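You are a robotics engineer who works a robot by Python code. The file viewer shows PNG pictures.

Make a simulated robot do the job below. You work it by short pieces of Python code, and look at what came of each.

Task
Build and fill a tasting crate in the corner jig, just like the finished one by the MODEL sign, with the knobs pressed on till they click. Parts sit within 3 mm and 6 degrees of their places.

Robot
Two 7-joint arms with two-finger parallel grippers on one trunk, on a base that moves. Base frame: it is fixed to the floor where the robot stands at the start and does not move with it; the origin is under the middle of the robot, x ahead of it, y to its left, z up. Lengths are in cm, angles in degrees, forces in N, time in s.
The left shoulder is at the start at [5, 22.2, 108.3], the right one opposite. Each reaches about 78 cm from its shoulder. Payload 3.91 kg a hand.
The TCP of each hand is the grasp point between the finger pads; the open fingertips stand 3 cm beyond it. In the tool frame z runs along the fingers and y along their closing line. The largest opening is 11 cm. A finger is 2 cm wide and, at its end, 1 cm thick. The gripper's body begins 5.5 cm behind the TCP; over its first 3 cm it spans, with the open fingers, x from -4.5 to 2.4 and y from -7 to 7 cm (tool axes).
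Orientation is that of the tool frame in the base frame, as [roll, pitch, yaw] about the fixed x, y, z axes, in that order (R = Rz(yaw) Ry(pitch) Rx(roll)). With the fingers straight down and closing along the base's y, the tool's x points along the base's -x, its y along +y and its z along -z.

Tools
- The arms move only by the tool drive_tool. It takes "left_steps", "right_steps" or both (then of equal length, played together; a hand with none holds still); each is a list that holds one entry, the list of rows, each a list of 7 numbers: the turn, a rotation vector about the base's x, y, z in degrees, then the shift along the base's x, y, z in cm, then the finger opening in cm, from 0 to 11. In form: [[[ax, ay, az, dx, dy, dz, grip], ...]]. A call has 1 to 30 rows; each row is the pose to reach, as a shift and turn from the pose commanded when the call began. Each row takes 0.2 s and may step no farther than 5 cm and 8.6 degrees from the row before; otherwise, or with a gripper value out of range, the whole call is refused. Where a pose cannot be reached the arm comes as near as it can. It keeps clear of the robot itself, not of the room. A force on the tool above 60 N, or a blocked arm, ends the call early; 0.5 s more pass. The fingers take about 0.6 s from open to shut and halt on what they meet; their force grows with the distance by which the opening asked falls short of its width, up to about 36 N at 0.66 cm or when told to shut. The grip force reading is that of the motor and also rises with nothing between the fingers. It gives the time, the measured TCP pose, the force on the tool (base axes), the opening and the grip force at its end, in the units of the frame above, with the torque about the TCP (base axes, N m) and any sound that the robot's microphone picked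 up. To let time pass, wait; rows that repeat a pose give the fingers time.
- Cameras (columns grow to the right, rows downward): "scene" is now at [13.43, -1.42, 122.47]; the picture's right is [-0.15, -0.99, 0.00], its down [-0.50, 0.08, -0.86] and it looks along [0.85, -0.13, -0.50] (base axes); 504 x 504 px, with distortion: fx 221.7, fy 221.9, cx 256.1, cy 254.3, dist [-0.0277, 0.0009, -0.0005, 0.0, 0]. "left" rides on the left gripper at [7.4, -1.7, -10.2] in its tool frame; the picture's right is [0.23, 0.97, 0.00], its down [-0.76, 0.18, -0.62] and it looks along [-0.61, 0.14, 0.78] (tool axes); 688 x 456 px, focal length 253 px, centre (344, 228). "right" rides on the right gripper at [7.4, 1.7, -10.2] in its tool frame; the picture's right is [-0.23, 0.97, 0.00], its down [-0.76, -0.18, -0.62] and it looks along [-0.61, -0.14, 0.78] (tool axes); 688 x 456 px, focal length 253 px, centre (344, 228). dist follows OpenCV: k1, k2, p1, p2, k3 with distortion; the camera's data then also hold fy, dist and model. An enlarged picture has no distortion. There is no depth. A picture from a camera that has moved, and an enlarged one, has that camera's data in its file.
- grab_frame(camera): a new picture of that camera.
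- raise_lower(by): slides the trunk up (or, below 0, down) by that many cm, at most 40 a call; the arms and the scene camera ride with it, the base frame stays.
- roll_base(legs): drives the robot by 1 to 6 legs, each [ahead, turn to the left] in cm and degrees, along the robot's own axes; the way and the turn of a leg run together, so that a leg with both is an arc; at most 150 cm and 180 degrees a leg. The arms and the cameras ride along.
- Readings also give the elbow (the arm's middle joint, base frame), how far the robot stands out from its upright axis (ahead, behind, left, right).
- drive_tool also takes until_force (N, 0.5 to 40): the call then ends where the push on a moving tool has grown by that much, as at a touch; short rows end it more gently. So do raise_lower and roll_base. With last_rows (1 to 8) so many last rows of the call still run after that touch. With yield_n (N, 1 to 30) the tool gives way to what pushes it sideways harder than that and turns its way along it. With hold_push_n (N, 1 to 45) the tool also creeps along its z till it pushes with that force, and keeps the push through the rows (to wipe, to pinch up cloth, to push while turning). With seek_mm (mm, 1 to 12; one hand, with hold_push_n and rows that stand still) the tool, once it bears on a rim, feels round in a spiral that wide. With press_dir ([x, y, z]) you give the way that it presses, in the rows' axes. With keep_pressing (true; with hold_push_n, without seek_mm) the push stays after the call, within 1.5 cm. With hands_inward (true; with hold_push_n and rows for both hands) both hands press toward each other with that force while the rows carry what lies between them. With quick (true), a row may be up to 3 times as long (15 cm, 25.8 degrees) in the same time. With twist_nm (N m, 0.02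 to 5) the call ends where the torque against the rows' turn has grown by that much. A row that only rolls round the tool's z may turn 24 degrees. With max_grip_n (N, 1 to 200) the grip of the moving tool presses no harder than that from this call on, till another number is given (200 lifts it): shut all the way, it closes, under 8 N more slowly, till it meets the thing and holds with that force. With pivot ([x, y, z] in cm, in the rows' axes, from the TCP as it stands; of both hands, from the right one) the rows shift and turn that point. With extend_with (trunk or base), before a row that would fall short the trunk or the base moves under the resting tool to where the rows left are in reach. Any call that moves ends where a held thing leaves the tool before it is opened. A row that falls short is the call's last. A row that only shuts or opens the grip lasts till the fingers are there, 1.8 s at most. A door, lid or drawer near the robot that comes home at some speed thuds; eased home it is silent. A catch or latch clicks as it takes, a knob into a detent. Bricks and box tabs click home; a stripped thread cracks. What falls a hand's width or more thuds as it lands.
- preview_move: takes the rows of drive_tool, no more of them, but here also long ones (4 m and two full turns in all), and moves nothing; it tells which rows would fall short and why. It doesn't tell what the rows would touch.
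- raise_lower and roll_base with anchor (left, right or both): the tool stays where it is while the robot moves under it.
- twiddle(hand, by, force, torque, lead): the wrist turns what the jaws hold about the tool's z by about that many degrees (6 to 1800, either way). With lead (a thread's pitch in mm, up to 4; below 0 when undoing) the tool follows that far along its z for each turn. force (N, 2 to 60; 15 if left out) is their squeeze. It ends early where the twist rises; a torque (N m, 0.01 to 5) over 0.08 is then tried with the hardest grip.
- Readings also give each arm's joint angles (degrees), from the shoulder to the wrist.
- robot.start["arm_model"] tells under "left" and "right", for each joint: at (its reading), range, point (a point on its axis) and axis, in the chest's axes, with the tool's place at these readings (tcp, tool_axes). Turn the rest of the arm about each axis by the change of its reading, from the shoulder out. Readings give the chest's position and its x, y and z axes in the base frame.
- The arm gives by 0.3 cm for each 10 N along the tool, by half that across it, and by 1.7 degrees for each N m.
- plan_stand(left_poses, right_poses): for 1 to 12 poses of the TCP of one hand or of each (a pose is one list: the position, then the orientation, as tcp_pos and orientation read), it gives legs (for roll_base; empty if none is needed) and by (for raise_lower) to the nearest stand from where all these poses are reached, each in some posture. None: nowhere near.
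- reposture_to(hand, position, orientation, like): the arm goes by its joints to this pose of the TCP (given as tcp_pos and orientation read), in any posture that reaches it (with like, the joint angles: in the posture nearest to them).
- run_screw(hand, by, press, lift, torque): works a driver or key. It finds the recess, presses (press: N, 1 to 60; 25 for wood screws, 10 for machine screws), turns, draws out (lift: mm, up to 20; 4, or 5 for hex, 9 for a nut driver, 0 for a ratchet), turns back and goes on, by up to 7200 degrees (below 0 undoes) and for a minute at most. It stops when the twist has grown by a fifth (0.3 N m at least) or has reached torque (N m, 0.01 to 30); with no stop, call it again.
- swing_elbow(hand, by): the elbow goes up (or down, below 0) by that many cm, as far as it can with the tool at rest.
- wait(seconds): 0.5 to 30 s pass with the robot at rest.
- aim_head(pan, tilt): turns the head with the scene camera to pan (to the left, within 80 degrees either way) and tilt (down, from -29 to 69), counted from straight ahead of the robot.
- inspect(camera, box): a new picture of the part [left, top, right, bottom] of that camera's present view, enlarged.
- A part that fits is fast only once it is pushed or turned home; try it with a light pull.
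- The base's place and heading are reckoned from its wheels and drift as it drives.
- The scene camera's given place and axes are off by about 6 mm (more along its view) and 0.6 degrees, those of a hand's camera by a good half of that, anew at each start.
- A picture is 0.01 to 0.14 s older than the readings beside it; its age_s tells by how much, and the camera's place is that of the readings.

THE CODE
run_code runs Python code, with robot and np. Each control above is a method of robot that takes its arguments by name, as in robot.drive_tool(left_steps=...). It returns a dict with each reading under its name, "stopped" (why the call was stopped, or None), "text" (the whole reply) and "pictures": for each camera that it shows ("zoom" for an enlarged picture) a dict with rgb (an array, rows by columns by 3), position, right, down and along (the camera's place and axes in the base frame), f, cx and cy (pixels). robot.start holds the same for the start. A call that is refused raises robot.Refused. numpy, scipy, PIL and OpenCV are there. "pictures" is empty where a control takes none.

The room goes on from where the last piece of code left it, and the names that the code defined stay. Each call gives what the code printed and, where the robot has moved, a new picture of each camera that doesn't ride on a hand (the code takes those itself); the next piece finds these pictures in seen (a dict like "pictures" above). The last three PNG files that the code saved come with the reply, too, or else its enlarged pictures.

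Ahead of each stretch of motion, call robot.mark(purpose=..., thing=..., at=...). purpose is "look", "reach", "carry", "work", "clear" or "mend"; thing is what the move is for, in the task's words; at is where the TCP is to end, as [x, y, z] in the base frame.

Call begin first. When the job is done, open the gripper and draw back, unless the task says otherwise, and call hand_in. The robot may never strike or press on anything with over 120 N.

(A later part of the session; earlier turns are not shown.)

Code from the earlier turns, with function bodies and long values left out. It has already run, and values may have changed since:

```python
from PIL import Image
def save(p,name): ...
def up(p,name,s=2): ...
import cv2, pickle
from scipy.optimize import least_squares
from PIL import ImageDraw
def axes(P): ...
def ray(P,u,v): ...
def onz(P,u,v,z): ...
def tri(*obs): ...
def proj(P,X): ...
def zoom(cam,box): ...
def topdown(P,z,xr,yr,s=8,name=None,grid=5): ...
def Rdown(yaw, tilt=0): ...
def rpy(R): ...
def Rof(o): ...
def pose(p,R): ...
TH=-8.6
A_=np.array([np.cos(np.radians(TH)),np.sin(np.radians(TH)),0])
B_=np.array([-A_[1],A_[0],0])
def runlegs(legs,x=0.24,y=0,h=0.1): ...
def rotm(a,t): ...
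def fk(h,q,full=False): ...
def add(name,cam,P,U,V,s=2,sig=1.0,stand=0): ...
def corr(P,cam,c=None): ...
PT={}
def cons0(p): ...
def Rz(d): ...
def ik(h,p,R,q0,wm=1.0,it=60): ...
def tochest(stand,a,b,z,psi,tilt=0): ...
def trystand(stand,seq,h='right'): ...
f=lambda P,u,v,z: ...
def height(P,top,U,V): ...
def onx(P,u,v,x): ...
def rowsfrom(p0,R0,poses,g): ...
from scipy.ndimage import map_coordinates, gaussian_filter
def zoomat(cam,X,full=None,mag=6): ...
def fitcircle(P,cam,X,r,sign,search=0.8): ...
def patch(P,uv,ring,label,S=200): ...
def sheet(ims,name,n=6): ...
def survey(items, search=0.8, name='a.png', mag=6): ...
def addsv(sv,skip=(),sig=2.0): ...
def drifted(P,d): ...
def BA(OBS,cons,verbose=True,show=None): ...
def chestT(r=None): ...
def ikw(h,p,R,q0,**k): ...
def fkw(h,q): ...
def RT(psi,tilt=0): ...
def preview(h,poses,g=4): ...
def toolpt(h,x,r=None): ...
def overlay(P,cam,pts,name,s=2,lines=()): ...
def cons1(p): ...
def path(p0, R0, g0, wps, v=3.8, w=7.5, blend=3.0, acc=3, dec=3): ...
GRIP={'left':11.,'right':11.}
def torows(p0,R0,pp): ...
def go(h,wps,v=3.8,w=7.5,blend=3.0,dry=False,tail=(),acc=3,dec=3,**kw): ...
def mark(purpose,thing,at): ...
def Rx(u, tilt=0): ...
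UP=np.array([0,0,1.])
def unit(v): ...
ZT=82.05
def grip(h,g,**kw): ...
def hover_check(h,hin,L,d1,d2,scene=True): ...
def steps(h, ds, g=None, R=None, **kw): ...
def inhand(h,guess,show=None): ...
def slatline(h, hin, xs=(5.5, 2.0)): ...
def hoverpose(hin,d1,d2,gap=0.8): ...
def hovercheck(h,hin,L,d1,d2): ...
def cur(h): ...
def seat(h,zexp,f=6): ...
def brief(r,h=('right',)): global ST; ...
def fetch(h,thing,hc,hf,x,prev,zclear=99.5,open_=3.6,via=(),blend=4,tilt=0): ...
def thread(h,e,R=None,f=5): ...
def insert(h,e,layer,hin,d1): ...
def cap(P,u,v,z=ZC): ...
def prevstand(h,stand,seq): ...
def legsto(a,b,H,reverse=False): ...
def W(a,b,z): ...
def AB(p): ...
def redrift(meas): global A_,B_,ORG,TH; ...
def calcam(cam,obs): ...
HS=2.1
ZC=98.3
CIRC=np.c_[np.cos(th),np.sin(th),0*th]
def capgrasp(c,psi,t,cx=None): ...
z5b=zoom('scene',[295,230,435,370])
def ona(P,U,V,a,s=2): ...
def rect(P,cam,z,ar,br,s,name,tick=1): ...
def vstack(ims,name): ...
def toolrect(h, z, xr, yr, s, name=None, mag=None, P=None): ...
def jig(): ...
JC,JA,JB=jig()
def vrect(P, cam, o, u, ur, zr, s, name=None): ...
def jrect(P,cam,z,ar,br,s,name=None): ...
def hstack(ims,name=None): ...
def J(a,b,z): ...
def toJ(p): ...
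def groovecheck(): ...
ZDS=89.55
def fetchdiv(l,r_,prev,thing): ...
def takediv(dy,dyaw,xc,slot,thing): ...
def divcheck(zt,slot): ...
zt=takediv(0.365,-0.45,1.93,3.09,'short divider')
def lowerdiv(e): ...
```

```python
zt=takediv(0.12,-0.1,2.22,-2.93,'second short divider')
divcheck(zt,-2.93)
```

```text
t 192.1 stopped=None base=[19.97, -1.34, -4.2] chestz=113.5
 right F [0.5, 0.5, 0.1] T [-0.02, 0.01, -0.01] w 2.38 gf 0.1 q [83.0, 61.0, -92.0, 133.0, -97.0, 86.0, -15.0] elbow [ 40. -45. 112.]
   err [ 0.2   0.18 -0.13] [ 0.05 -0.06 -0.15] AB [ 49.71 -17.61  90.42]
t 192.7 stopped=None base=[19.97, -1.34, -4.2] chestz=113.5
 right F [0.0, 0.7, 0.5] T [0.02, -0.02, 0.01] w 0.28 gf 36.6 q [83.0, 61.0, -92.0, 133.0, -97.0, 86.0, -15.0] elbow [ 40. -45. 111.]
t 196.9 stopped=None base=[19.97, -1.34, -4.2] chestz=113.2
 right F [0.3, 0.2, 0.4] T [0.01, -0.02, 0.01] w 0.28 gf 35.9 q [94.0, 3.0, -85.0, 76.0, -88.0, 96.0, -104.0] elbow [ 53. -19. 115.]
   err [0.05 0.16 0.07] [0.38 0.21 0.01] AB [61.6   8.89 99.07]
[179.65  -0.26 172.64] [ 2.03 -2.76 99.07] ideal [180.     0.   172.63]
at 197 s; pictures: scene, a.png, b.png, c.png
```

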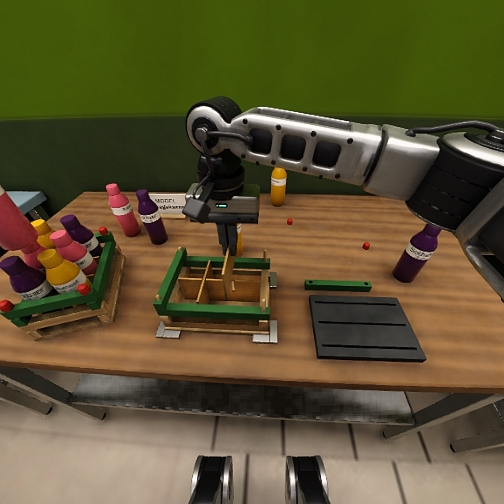

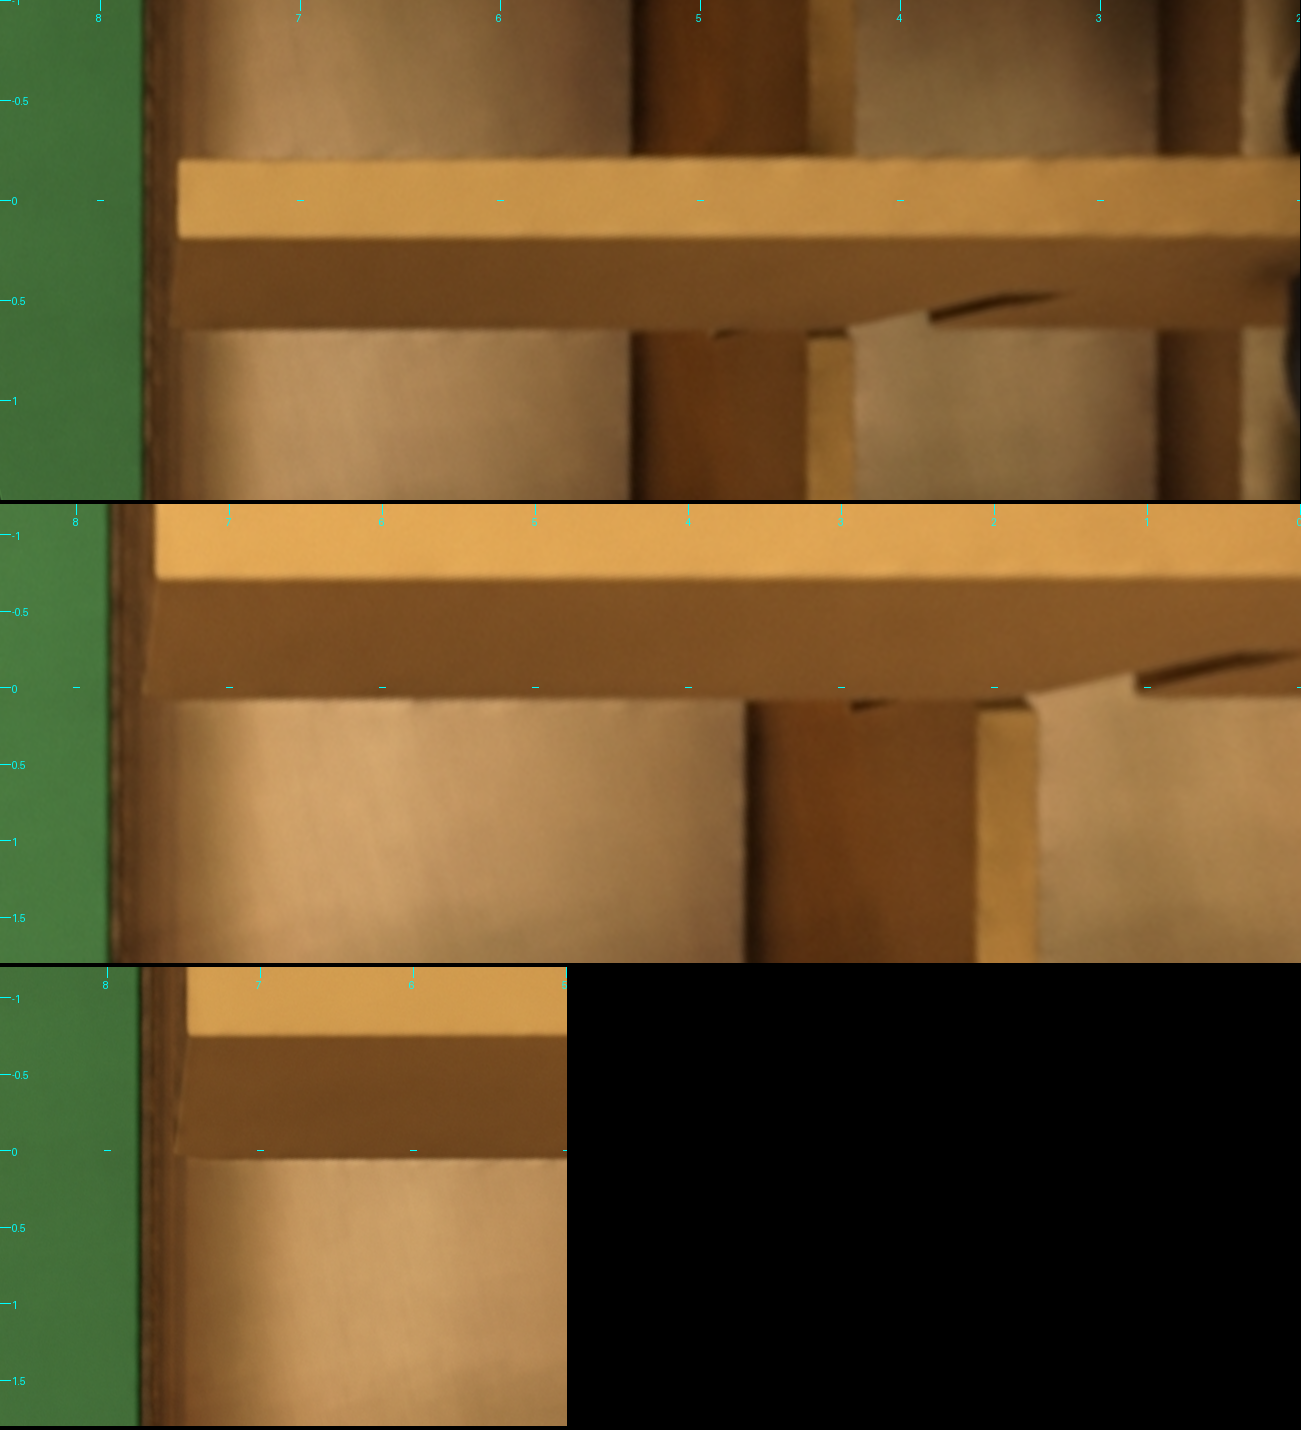

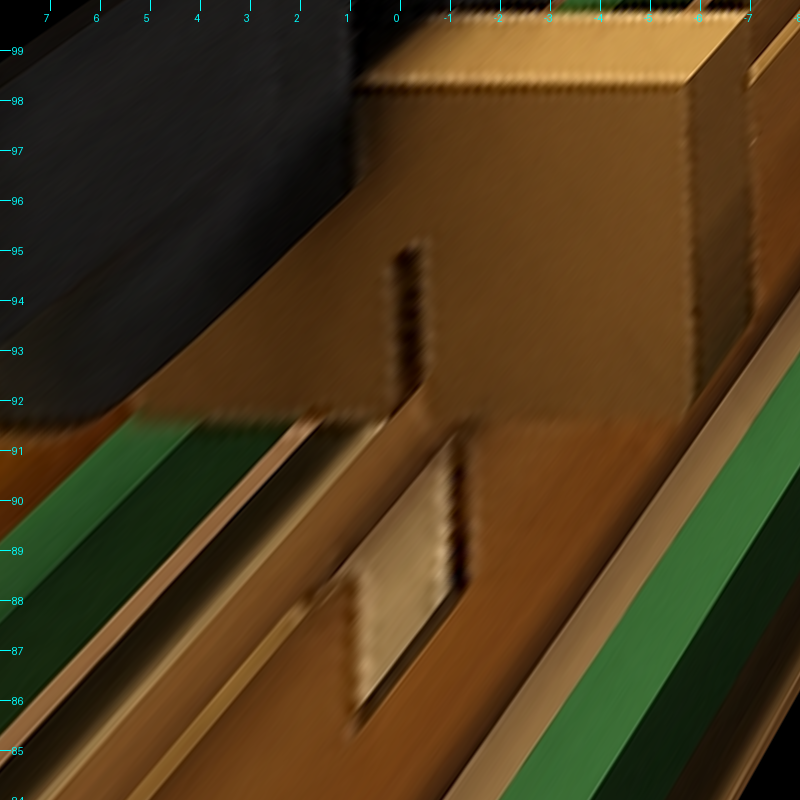

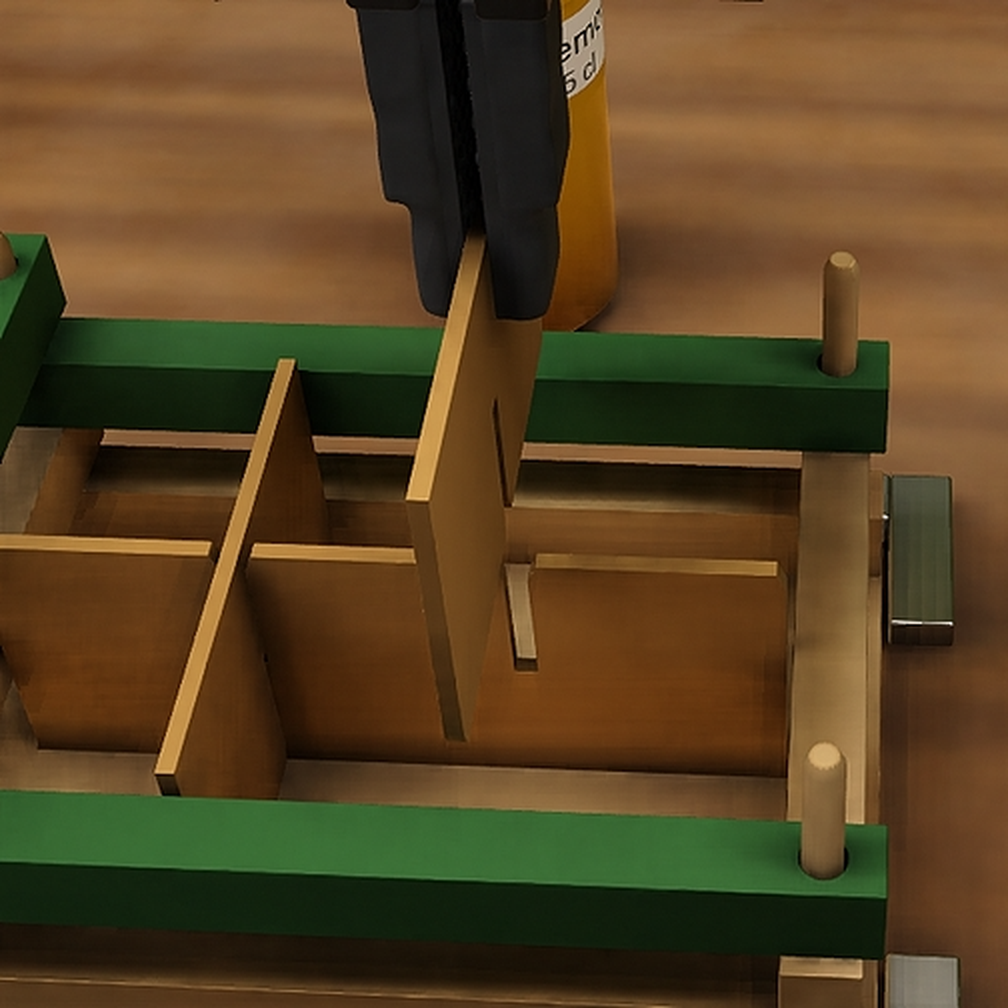

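```python
lowerdiv(-0.0*JA-0.23*JB)
```

```text
t 201.1 stopped=stopped in row 11 (right hand): the force on the tool changed by as much as was asked; the commanded pose now lies on the row's line, as far along as the tool got base=[19.97, -1.34, -4.2] chestz=113.2
 right F [-1.1, 0.2, 1.0] T [-0.01, -0.04, 0.0] w 0.28 gf 35.9 q [86.0, 3.0, -90.0, 77.0, -94.0, 88.0, -104.0] elbow [ 53. -19. 111.]
   err [0.08 0.01 0.43] AB [61.68  8.68 91.1 ]
above seat 0.13041381132038055
at 201 s; pictures: scene, c.png, b.png
```

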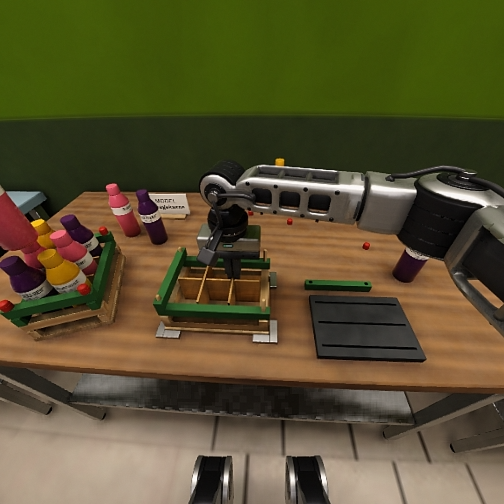

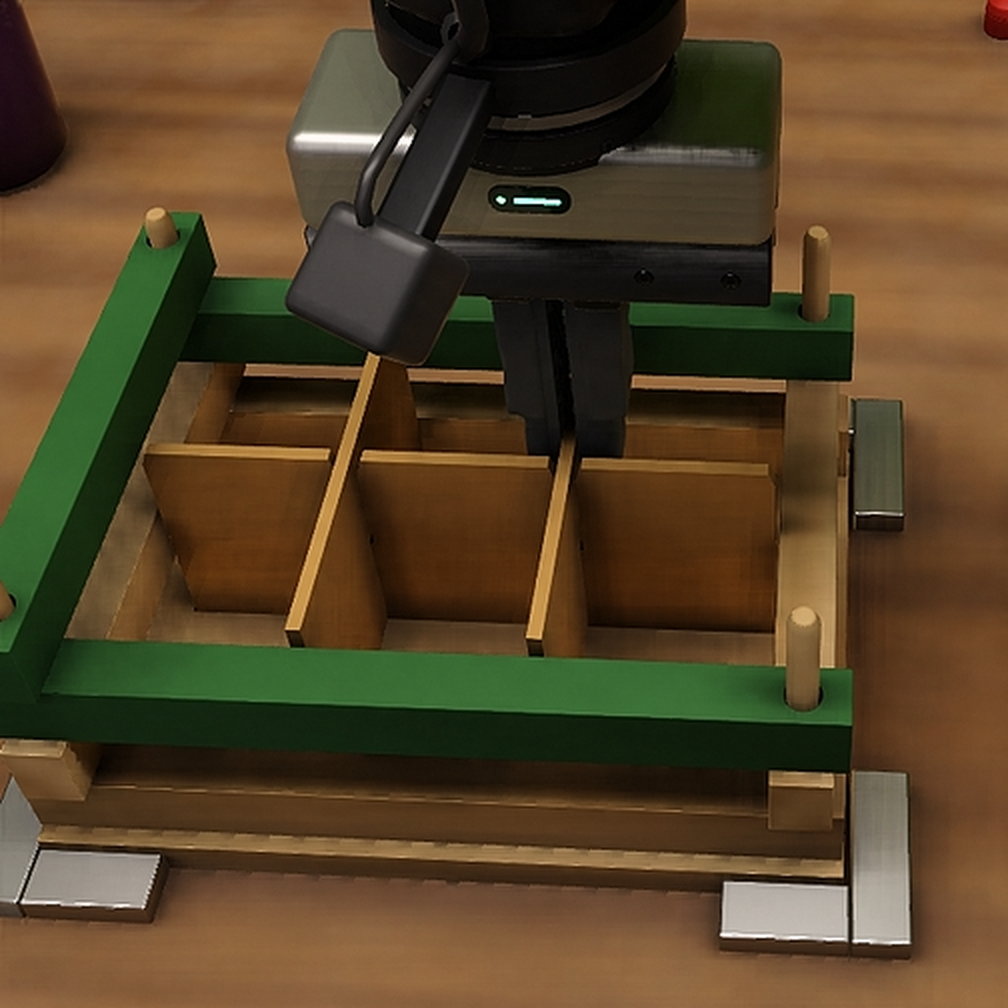

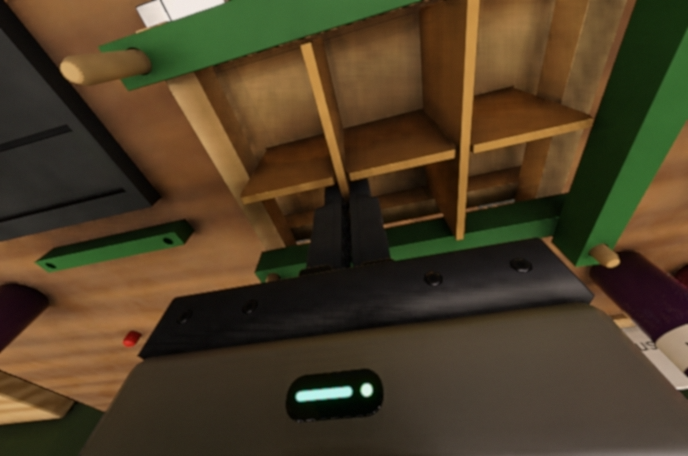

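```python
hin=fetch('right','last short green slat',PT['gSBl'],PT['gSBr'],5.0,'second short divider',zclear=99,open_=3.1,blend=3)
assert abs(hin[1])<0.45
grip('right',0)
gp=cur('right')[0].copy();hin=inhand('right',[5.0,0,gp[2]-(ZT+HS)])
d1,d2=PT['NRtop'],PT['FRtop'];hov,Rp=hoverpose(hin,d1,d2,gap=0.9)
mark('carry','last short green slat',[hov[0],hov[1],93.3])
go('right',[(gp*[1,1,0]+UP*99.5,None,None),(hov*[1,1,0]+UP*100,Rp,None),(hov,None,None)],blend=3)
P,H1,hin=hovercheck('right',hin,13.2,d1,d2)
```

```text
grasp [ 64.9  -14.04  85.55]
t 201.7 stopped=None base=[19.97, -1.34, -4.2] chestz=113.2
 right F [-1.2, -0.7, -0.3] T [0.02, -0.02, -0.02] w 3.07 gf 0.0 q [86.0, 3.0, -90.0, 77.0, -94.0, 88.0, -104.0] elbow [ 53. -19. 111.]
t 206.2 stopped=None base=[19.97, -1.34, -4.2] chestz=113.2
 right F [-0.3, -0.3, -0.4] T [-0.02, -0.01, -0.02] w 3.07 gf 0.2 q [79.0, 40.0, -91.0, 94.0, -99.0, 83.0, -32.0] elbow [ 47. -37. 109.]
   err [-0.27 -0.12 -0.22] [-0.28  0.16  0.18] AB [ 64.64 -14.19  85.33]
hole in tool [5.14 0.35 1.18] sc 1.05 r 0.46
t 206.7 stopped=None base=[19.97, -1.34, -4.2] chestz=113.2
 right F [0.1, 0.8, 0.5] T [0.01, -0.01, 0.0] w 1.48 gf 36.1 q [79.0, 40.0, -91.0, 94.0, -99.0, 83.0, -32.0] elbow [ 47. -37. 109.]
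hole in tool [ 5.13 -0.03  1.2 ] sc 1.04 r 0.46
t 210.9 stopped=None base=[19.97, -1.34, -4.2] chestz=113.2
 right F [-0.2, 0.5, -0.1] T [-0.01, 0.0, 0.01] w 1.48 gf 36.2 q [91.0, 17.0, -85.0, 97.0, -88.0, 95.0, -97.0] elbow [ 52. -26. 114.]
   err [0.06 0.07 0.18] [ 0.44  0.25 -0.31] AB [58.11  2.18 97.33]
hole in tool [ 5.17 -0.    1.21] sc 0.79 r 0.47
model hole-dowel [0.03 0.13 3.21] [0.02 0.06 3.13]
at 211 s; pictures: scene, c.png, b.png
```

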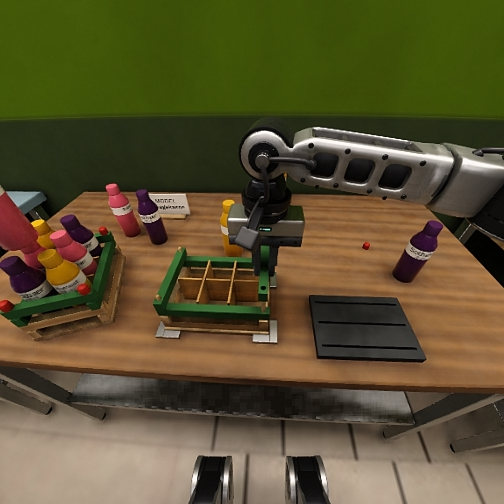

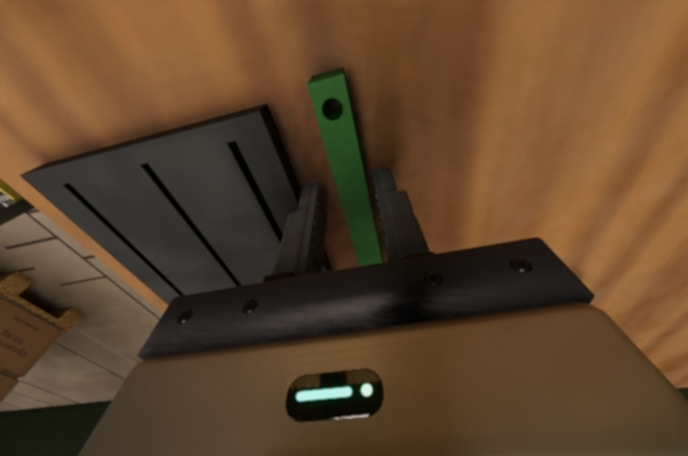

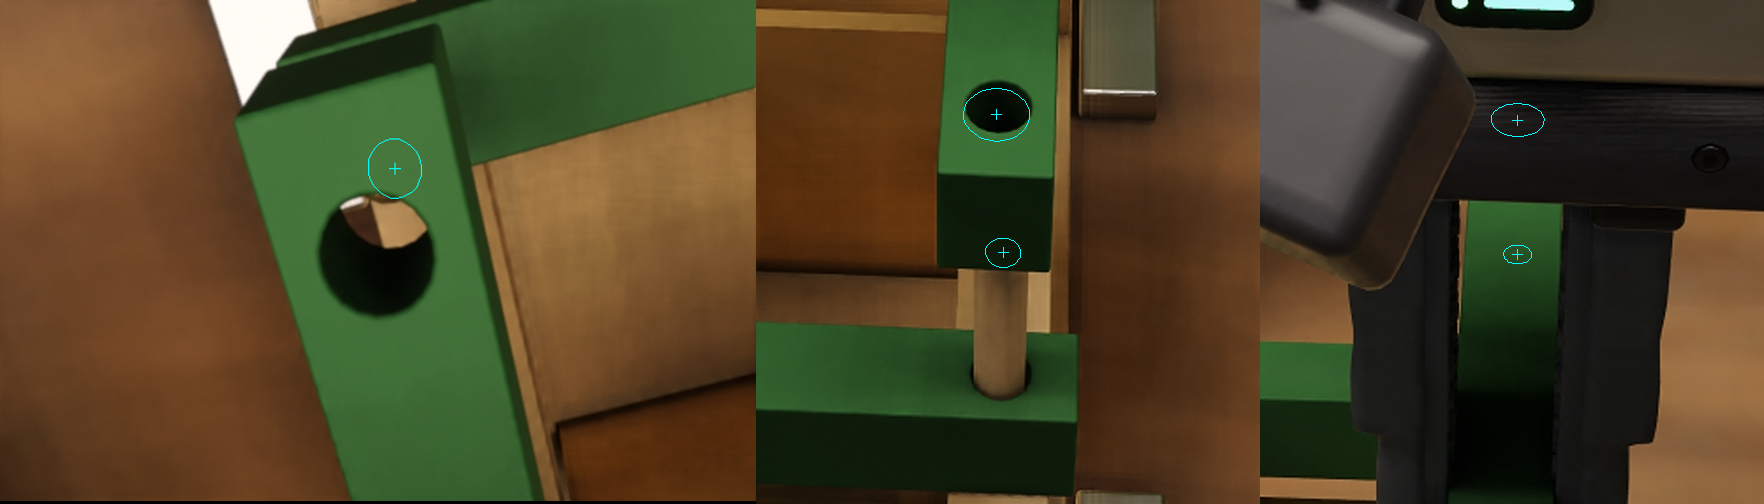

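```python
sv=survey([('right','NLtop',PT['NLtop']),('scene','NLtop',PT['NLtop']),('scene','FLtop',PT['FLtop']),('scene','hole1',H1)],0.4)
p,R=cur('right')
vstack([toolrect('right',p[2]-89.7,(3,8),(-2,4),130),toolrect('right',hin[2],(3,8),(-1.5,1.5),130)],'b.png')
```

```text
right NLtop out of view
scene NLtop at [57.84 14.03 92.94] d [-0.04  0.04] r 0.28 sc 0.55
scene FLtop at [70.91 12.35 92.95] d [-0.05  0.04] r 0.28 sc 0.51
scene hole1 at [55.57 -4.96 96.15] d [ 0.13 -0.05] r 0.45 sc 1.15
at 211 s; pictures: a.png, b.png
```

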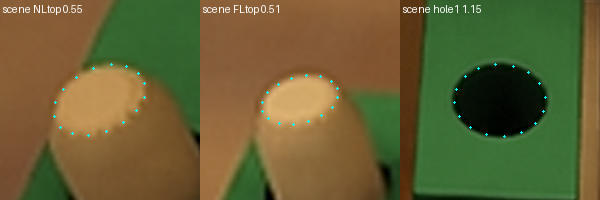

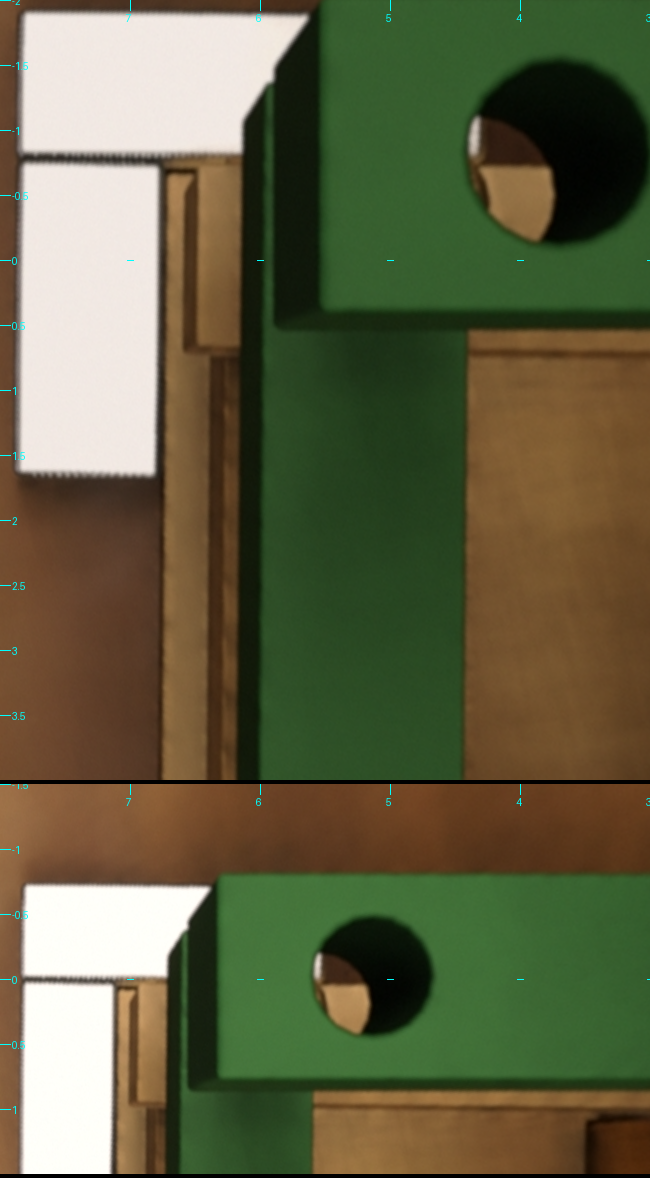

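```python
hin=np.array([5.13,-0.03,1.2])
dz=insert('right',-0.12*JA-0.06*JB-UP*0.1,4.1,hin,d1)
zz=zoom('scene',[150,225,300,355]);up(zz,'c.png',2)
```

```text
t 212.5 stopped=None base=[19.97, -1.34, -4.2] chestz=113.2
 right F [-0.1, 0.8, 0.1] T [-0.01, -0.04, 0.06] w 1.48 gf 36.0 q [88.0, 18.0, -87.0, 97.0, -91.0, 93.0, -97.0] elbow [ 53. -26. 112.]
   err [ 0.18 -0.17  0.09] AB [58.18  1.98 94.92]
hole in tool [ 5.14 -0.02  1.2 ] sc 1.09 r 0.46
t 214.1 stopped=stopped in row 3 (right hand): the force on the tool changed by as much as was asked; the commanded pose now lies on the row's line, as far along as the tool got base=[19.97, -1.34, -4.2] chestz=113.2
 right F [-1.1, -0.5, 0.4] T [-0.09, 0.04, 0.02] w 1.48 gf 36.3 q [87.0, 18.0, -88.0, 98.0, -93.0, 91.0, -97.0] elbow [ 52. -26. 112.]
   err [-0.18  0.16  0.3 ] AB [57.99  2.12 93.06]
seat dz 0.00
at 214 s; pictures: scene, b.png, c.png
```

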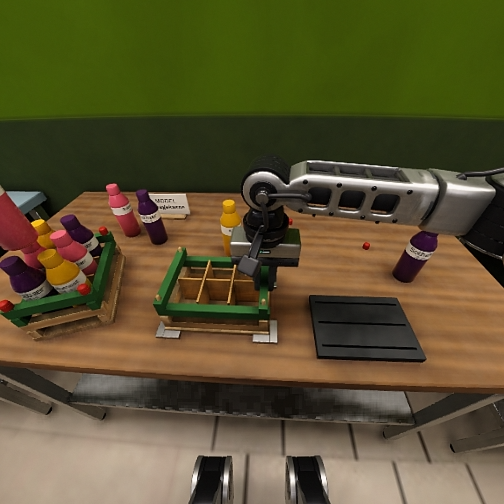

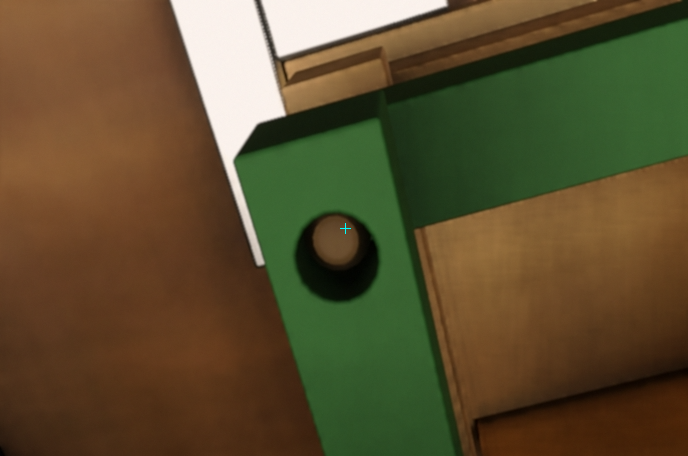

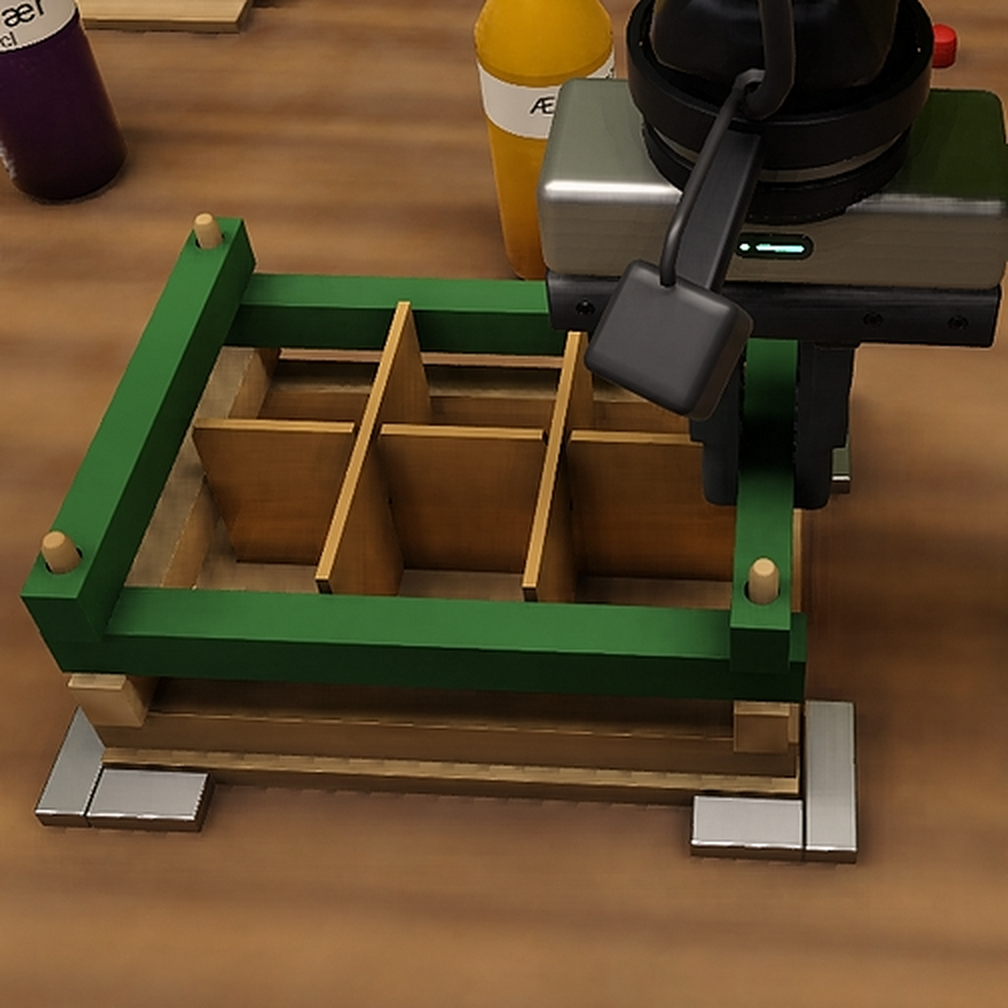

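```python
S6=robot.grab_frame(camera='scene')['pictures']['scene']
k3=onz(corr(z5b,'scene'),497/2,136/2,ZT);print(AB(k3))
Zk=zoomat('scene',k3+UP*.8,S6,mag=24)
o,d=ray(corr(Zk,'scene'),252,252);side=unit(np.cross(UP,d))
I1=vrect(Zk,'scene',k3,side,(-1.6,1.6),(81,84.6),130)
km=W(53.8,35.8,92.8);Zm=zoomat('scene',km,S6,mag=20)
hstack([I1,Image.fromarray(Zk['rgb']),Image.fromarray(Zm['rgb'])],'a.png')
```

```text
[ 80.49 -27.72  82.05]
at 214 s; pictures: a.png
```

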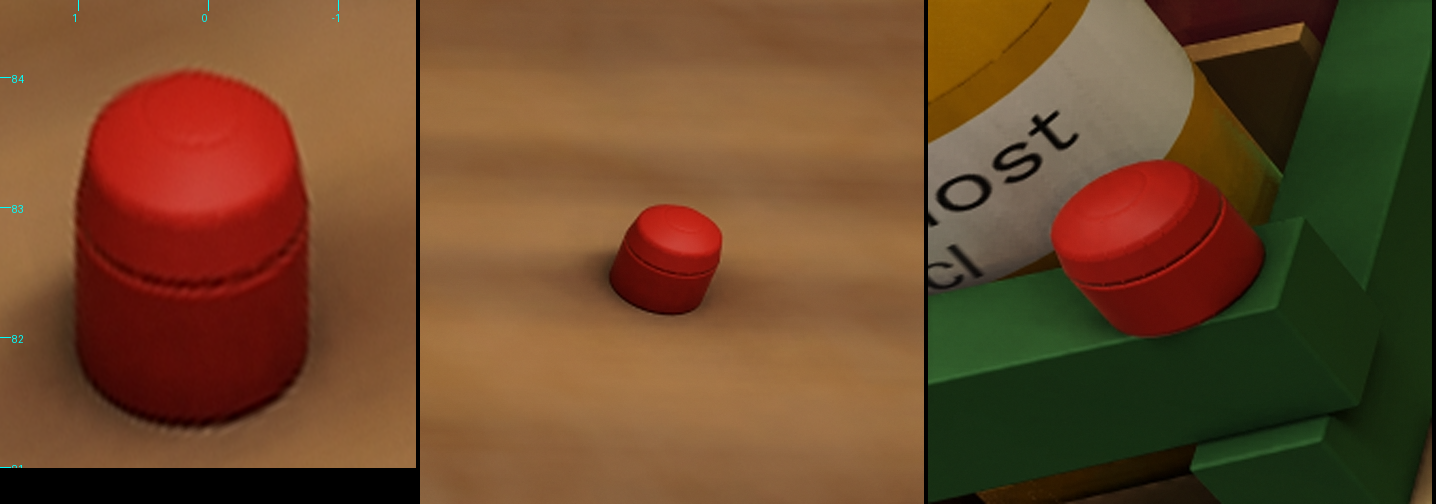

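```python
KPROF=[(0.88,0),(0.9,0.05),(0.9,1.05),(0.88,1.15),(0.8,1.52),(0.6,1.66),(0.35,1.74),(0.01,1.77)]
def knobpts(X,ax=UP):
    e1=unit(np.cross(ax,[1,0.1,0]));e2=np.cross(ax,e1)
    return np.vstack([X+z*ax+r*(np.outer(CIRC[:,0],e1)+np.outer(CIRC[:,1],e2)) for r,z in KPROF])
def redmask(P):
    im=gaussian_filter(P['rgb'].astype(float),(0.6,0.6,0));return (im[...,0]>2.9*im[...,1]+4)&(im[...,0]>22)
def fitknob(P,cam,X0,freez=False,label=''):
    Q=corr(P,cam);m=redmask(P).astype(np.uint8);m=cv2.morphologyEx(m,cv2.MORPH_OPEN,np.ones((3,3),np.uint8));m=cv2.morphologyEx(m,cv2.MORPH_CLOSE,np.ones((7,7),np.uint8))
    n,lab,st,cen=cv2.connectedComponentsWithStats(m);uv0=proj(Q,X0+UP*.8)
    i=min([i for i in range(1,n) if st[i,4]>150],key=lambda i:np.linalg.norm(cen[i]-uv0));yy,xx=np.nonzero(lab==i);pts=np.c_[xx,yy]+.5
    a=np.linspace(0,2*np.pi,36,endpoint=False);D=np.c_[np.cos(a),np.sin(a)];sup=(pts@D.T).max(0)
    f=lambda x:(proj(Q,knobpts(X0+[x[0],x[1],0]))@D.T).max(0)+x[2]-sup
    s=least_squares(f,np.zeros(3),loss='soft_l1',f_scale=1.5);X=X0+[s.x[0],s.x[1],0]
    uv=proj(Q,knobpts(X));hull=cv2.convexHull(uv.astype(np.float32))[:,0]
    print('knob',cam,AB(X),'edge bias px %.1f rms %.1f'%(s.x[2],s.fun.std()))
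    return X,patch(P,uv.mean(0),np.repeat(hull,3,0),cam+label,300)
k3,im1=fitknob(Zk,'scene',k3)
KZ=0.3
def knobgrasp(X,psi,t):
    R=RT(psi,t);C=X*[1,1,0]+UP*(ZT+KZ+np.sin(np.radians(t)))+(Rz(psi+TH)@np.array([1.,0,0]))*min(0.5,1.3*np.sin(np.radians(t)));return C-3*R[:,2],R
g,Rg=knobgrasp(k3,-7,12);print(AB(g))
p,R=cur('right');mark('clear','last short green slat',p+UP*6);grip('right',3.2)
mark('reach','knob',g)
go('right',[(p*[1,1,0]+UP*100,None,None),(W(76,-22,98),Rg,3.6),(g+UP*3.5,None,None)],blend=4)
Zh=zoomat('right',k3+UP*.8,mag=5);k3h,im2=fitknob(Zh,'right',k3)
hstack([im1,im2],'a.png')
```

```text
knob scene [ 80.45 -27.55  82.05] edge bias px -1.1 rms 0.3
[ 80.1  -27.5   85.49]
t 214.8 stopped=None base=[19.97, -1.34, -4.2] chestz=113.2
 right F [0.0, 0.2, 0.8] T [-0.02, -0.02, -0.04] w 3.18 gf 0.0 q [87.0, 18.0, -88.0, 97.0, -93.0, 91.0, -97.0] elbow [ 52. -26. 112.]
t 218.2 stopped=None base=[19.97, -1.34, -4.2] chestz=113.2
 right F [-0.3, 0.3, 0.1] T [0.03, -0.01, -0.01] w 3.59 gf 0.0 q [82.0, 36.0, -86.0, 55.0, -101.0, 75.0, -151.0] elbow [ 49. -36. 110.]
   err [ 0.06 -0.13  0.03] [-0.09 -0.03 -0.21] AB [ 80.17 -27.63  89.02]
knob right [ 80.63 -27.62  82.05] edge bias px -1.1 rms 0.4
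at 218 s; pictures: scene, a.png
```

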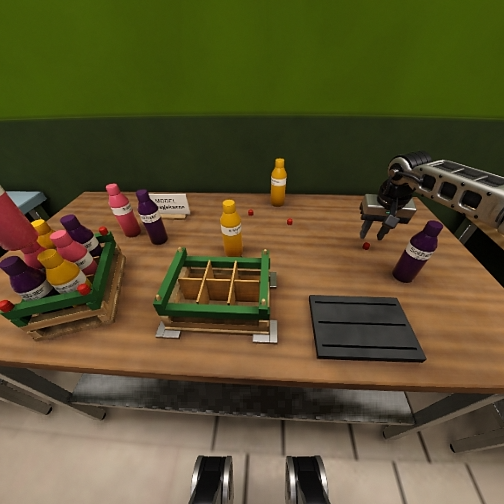

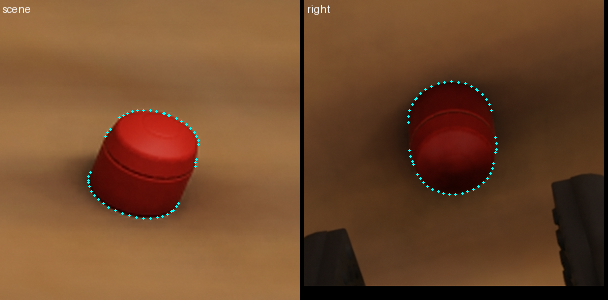

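```python
def takeknob(h,X,psi,t):
    g,Rg=knobgrasp(X,psi,t);go(h,[(g,Rg,None)],v=2)
    p,R=cur(h);Zh=zoomat(h,X+UP*.8,mag=5);Xh,im=fitknob(Zh,h,X)
    kin=R.T@(Xh-p);print('knob base in tool before grip',kin)
    assert abs(kin[1])<.5
    grip(h,0);kin[1]=0
    Z2=zoomat(h,X+UP*.8,mag=5);p2,R2=cur(h);uv=proj(corr(Z2,h),knobpts(p2+R2@kin));hull=cv2.convexHull(uv.astype(np.float32))[:,0]
    hstack([im,patch(Z2,uv.mean(0),np.repeat(hull,3,0),'held',300)],'a.png')
    return kin,R.T@UP
def knobhover(kin,d,psi,t,gap=2.4):
    R=RT(psi,t);return d+UP*gap-R@kin,R
def knobcheck(h,kin,kax,d):
    p,R=cur(h);K=p+R@kin;P=zoomat(h,d+UP*1.2,mag=5)
    C,uv,sc,rr,ring=fitcircle(P,h,d,0.27,1,0.45)
    uvk=proj(corr(P,h),knobpts(K,R@kax));hull=cv2.convexHull(uvk.astype(np.float32))[:,0]
    I=overlay(P,h,[],None,1,[C+rr*CIRC]);dd=ImageDraw.Draw(I)
    for q in hull: dd.ellipse([q[0]-1,q[1]-1,q[0]+1,q[1]+1],fill='cyan')
    Z=zoomat('scene',d+UP*1.2,mag=12);I2=overlay(Z,'scene',[],None,1,[d+.27*CIRC,K+.9*CIRC])
    hstack([I,I2],'b.png');e=(C-K)*[1,1,0]
    print('dowel by hand cam',toJ(C),'model',toJ(d),'sc %.2f'%sc,'knob',toJ(K),'axis',R@kax,'e',e);return e
kin,kax=takeknob('right',k3h,-7,12)
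d=PT['NRtop'];hov,Rp=knobhover(kin,d,0,12)
mark('carry','knob',hov-UP*3.4)
p,R=cur('right')
go('right',[(p+UP*10+B_*1.0,None,None),(W(68,-12,101),None,None),(hov*[1,1,0]+UP*101.5,Rp,None),(hov,None,None)],blend=3)
e=knobcheck('right',kin,kax,d)
```

```text
t 219.2 stopped=None base=[19.97, -1.34, -4.2] chestz=113.2
 right F [-0.7, -0.6, -0.3] T [0.01, 0.0, -0.01] w 3.59 gf 0.0 q [79.0, 35.0, -86.0, 52.0, -101.0, 71.0, -152.0] elbow [ 49. -35. 108.]
   err [-0.14  0.14 -0.13] [-0.11  0.11  0.43] AB [ 80.13 -27.46  85.36]
knob right [ 80.54 -27.55  82.05] edge bias px -2.9 rms 0.9
knob base in tool before grip [ 0.27 -0.04  3.33]
t 219.8 stopped=None base=[19.97, -1.34, -4.2] chestz=113.2
 right F [-0.3, -0.2, -0.2] T [-0.01, -0.02, 0.02] w 1.66 gf 36.3 q [79.0, 35.0, -86.0, 52.0, -101.0, 71.0, -152.0] elbow [ 49. -35. 108.]
t 223.5 stopped=None base=[19.97, -1.34, -4.2] chestz=112.7
 right F [-0.5, -0.3, 0.2] T [0.02, 0.0, 0.02] w 1.66 gf 35.9 q [95.0, 18.0, -86.0, 116.0, -94.0, 96.0, -79.0] elbow [ 52. -27. 116.]
   err [-0.13  0.1   0.08] [ 0.08 -0.09 -0.01] AB [52.36  2.21 98.73]
dowel by hand cam [-6.59 -9.53 92.94] model [-6.6  -9.6  92.94] sc 0.55 knob [-6.73 -9.51 95.42] axis [-0. -0.  1.] e [ 0.14 -0.04 -0.  ]
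at 223 s; pictures: scene, a.png, b.png
```

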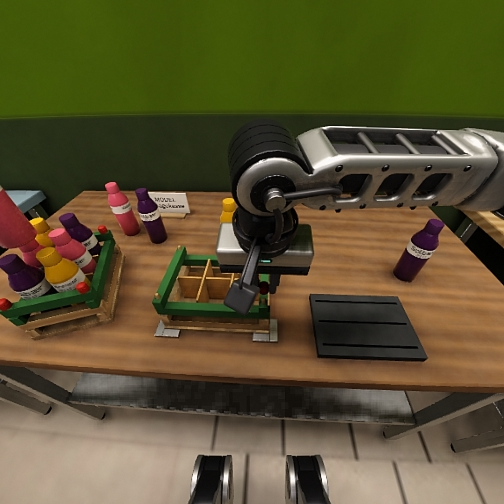

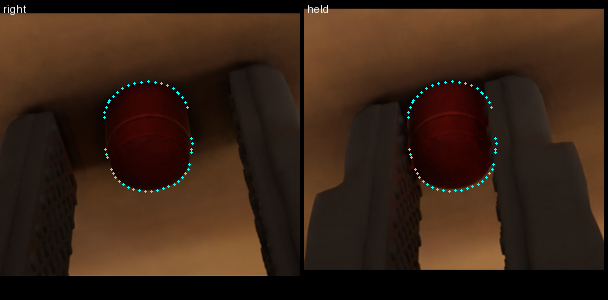

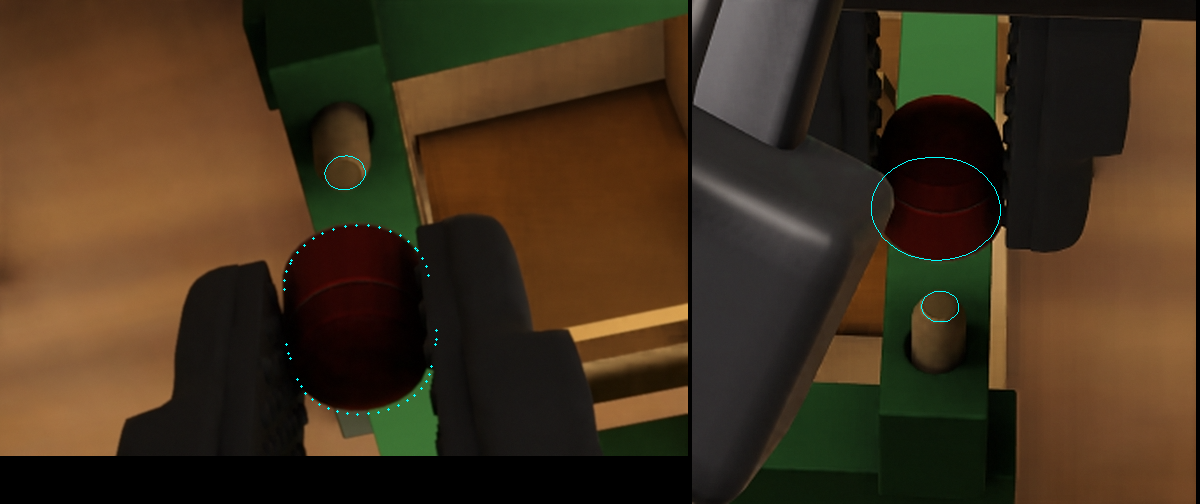

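```python
def knobz(h,kin):
    p,R=cur(h);return (p+R@kin)[2]
def lowerknob(h,e,kin,f=6):
    D=knobz(h,kin)-91.9+0.25
    r=steps(h,[e-UP*.4]+[e-UP*(.4+(D-.4)*i/6) for i in range(1,7)],until_force=f)
    print('knob base above slat %.2f'%(knobz(h,kin)-91.9));return r
def knobview(h,d,name='b.png'):
    P=zoomat(h,d,mag=5);Z=zoomat('scene',d-UP*.5,mag=14);hstack([Image.fromarray(P['rgb']),Image.fromarray(Z['rgb'])],name)
r=lowerknob('right',np.array([0.15,-0.03,0]),kin);print(r['text'][-300:])
knobview('right',d)
```

```text
t 225.7 stopped=stopped in row 7 (right hand): the force on the tool changed by as much as was asked; the commanded pose now lies on the row's line, as far along as the tool got base=[19.97, -1.34, -4.2] chestz=112.7
 right F [-0.2, -0.5, -2.4] T [-0.06, 0.03, 0.02] w 1.66 gf 35.7 q [92.0, 18.0, -89.0, 117.0, -99.0, 93.0, -79.0] elbow [ 52. -26. 113.]
 heard: snap
   err [ 0.09 -0.08  0.36] AB [52.61  2.13 95.32]
knob base above slat 0.11
12.65]
chest axes: [[0.9973, -0.0738, -0.0003], [0.0738, 0.9973, -0.0001], [0.0003, 0.0001, 1.0]]
head pan, tilt: [-0.1, 42.0]
heard: snap
stopped in row 7 (right hand): the force on the tool changed by as much as was asked; the commanded pose now lies on the row's line, as far along as the tool got
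at 226 s; pictures: scene, b.png
```

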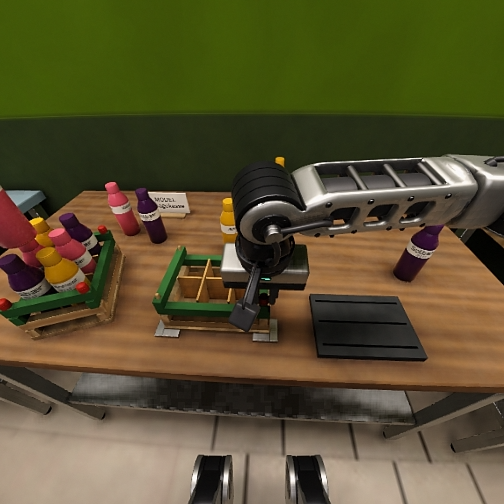

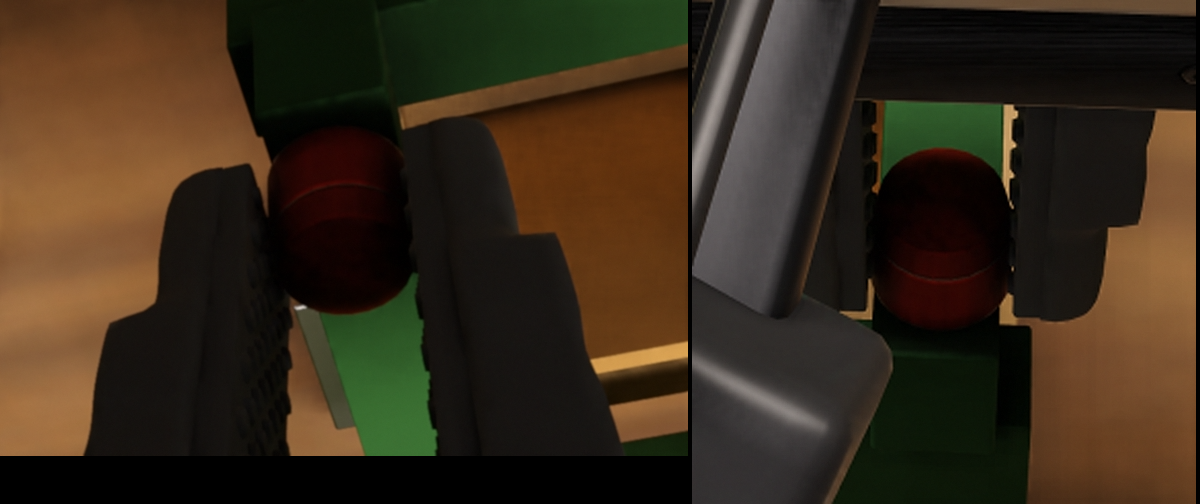

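```python
def releaseknob(h):
    p,R=cur(h);mark('clear','knob',p+UP*6)
    r=robot.drive_tool(**{h+'_steps':[[[0,0,0,0,0,-0.08,0.],[0,0,0,0,0,-0.08,3.2]]]});GRIP[h]=3.2;brief(r,(h,))
releaseknob('right')
S7=robot.grab_frame(camera='scene')['pictures']['scene']
# cap of the right purple bottle from the earlier free view
cP1=onz(corr(S6,'scene'),434,225.5,ZC);print(AB(cP1))
overlay(zoom('scene',[395,205,475,285]),'scene',[cP1],'a.png',1,[cP1+1.5*CIRC])
```

```text
t 226.3 stopped=None base=[19.97, -1.34, -4.2] chestz=112.7
 right F [0.0, 0.3, 0.2] T [-0.01, 0.01, -0.01] w 3.16 gf 0.0 q [92.0, 18.0, -89.0, 117.0, -99.0, 92.0, -79.0] elbow [ 52. -27. 114.]
[ 69.21 -33.26  98.3 ]
at 226 s; pictures: scene, a.png
```

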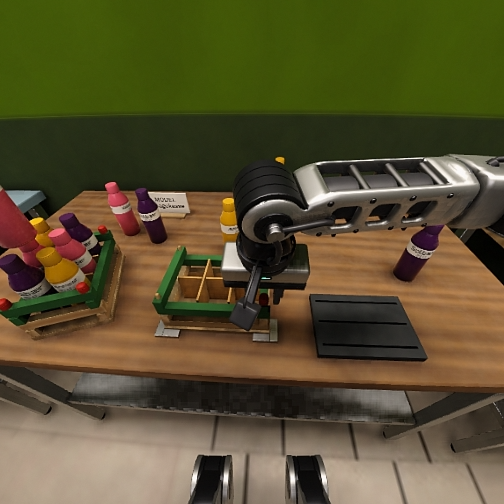

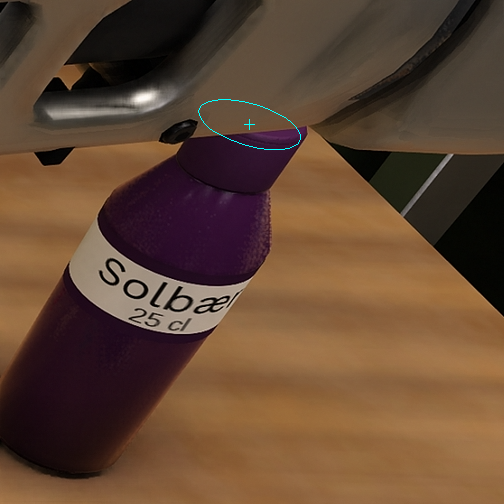

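```python
cP1=W(69.5,-33.6,ZC)
gP,RP=capgrasp(cP1,-30,0)
p,R=cur('right');mark('reach','purple bottle',gP)
go('right',[(p*[1,1,0]+UP*101,None,None),(W(62,-18,107),RT(-15,0),5),(gP+UP*7.5,RP,5.5),(gP+UP*4,None,None)],blend=3)
S7=robot.grab_frame(camera='scene')['pictures']['scene'];ims=[]
for c in (W(76.85,11.09,ZC),cP1):
    Z=zoomat('scene',c-UP*8,S7,mag=7);o,d_=ray(corr(Z,'scene'),252,252);side=unit(np.cross(UP,c-o));ims.append(vrect(Z,'scene',c,side,(-4,4),(79,101),45))
Zh=zoomat('right',cP1-UP*3,mag=3);ims.append(overlay(Zh,'right',[cP1],None,1,[cP1+1.5*CIRC,cP1-UP*5.4+2.6*CIRC,cP1-UP*16+2.6*CIRC]))
hstack(ims,'a.png')
Z=zoomat('scene',PT['NRtop'],S7,mag=10);up(Z,'b.png',1)
```

```text
t 229.7 stopped=None base=[19.97, -1.34, -4.2] chestz=112.8
 right F [0.1, 0.6, -0.1] T [-0.01, 0.05, 0.01] w 5.46 gf 0.1 q [101.0, 55.0, -89.0, 74.0, -86.0, 101.0, -127.0] elbow [ 43. -42. 116.]
   err [-0.05 -0.35 -0.06] [-0.2  -0.14 -0.13] AB [ 69.49 -33.96 103.14]
at 230 s; pictures: scene, a.png, b.png
```

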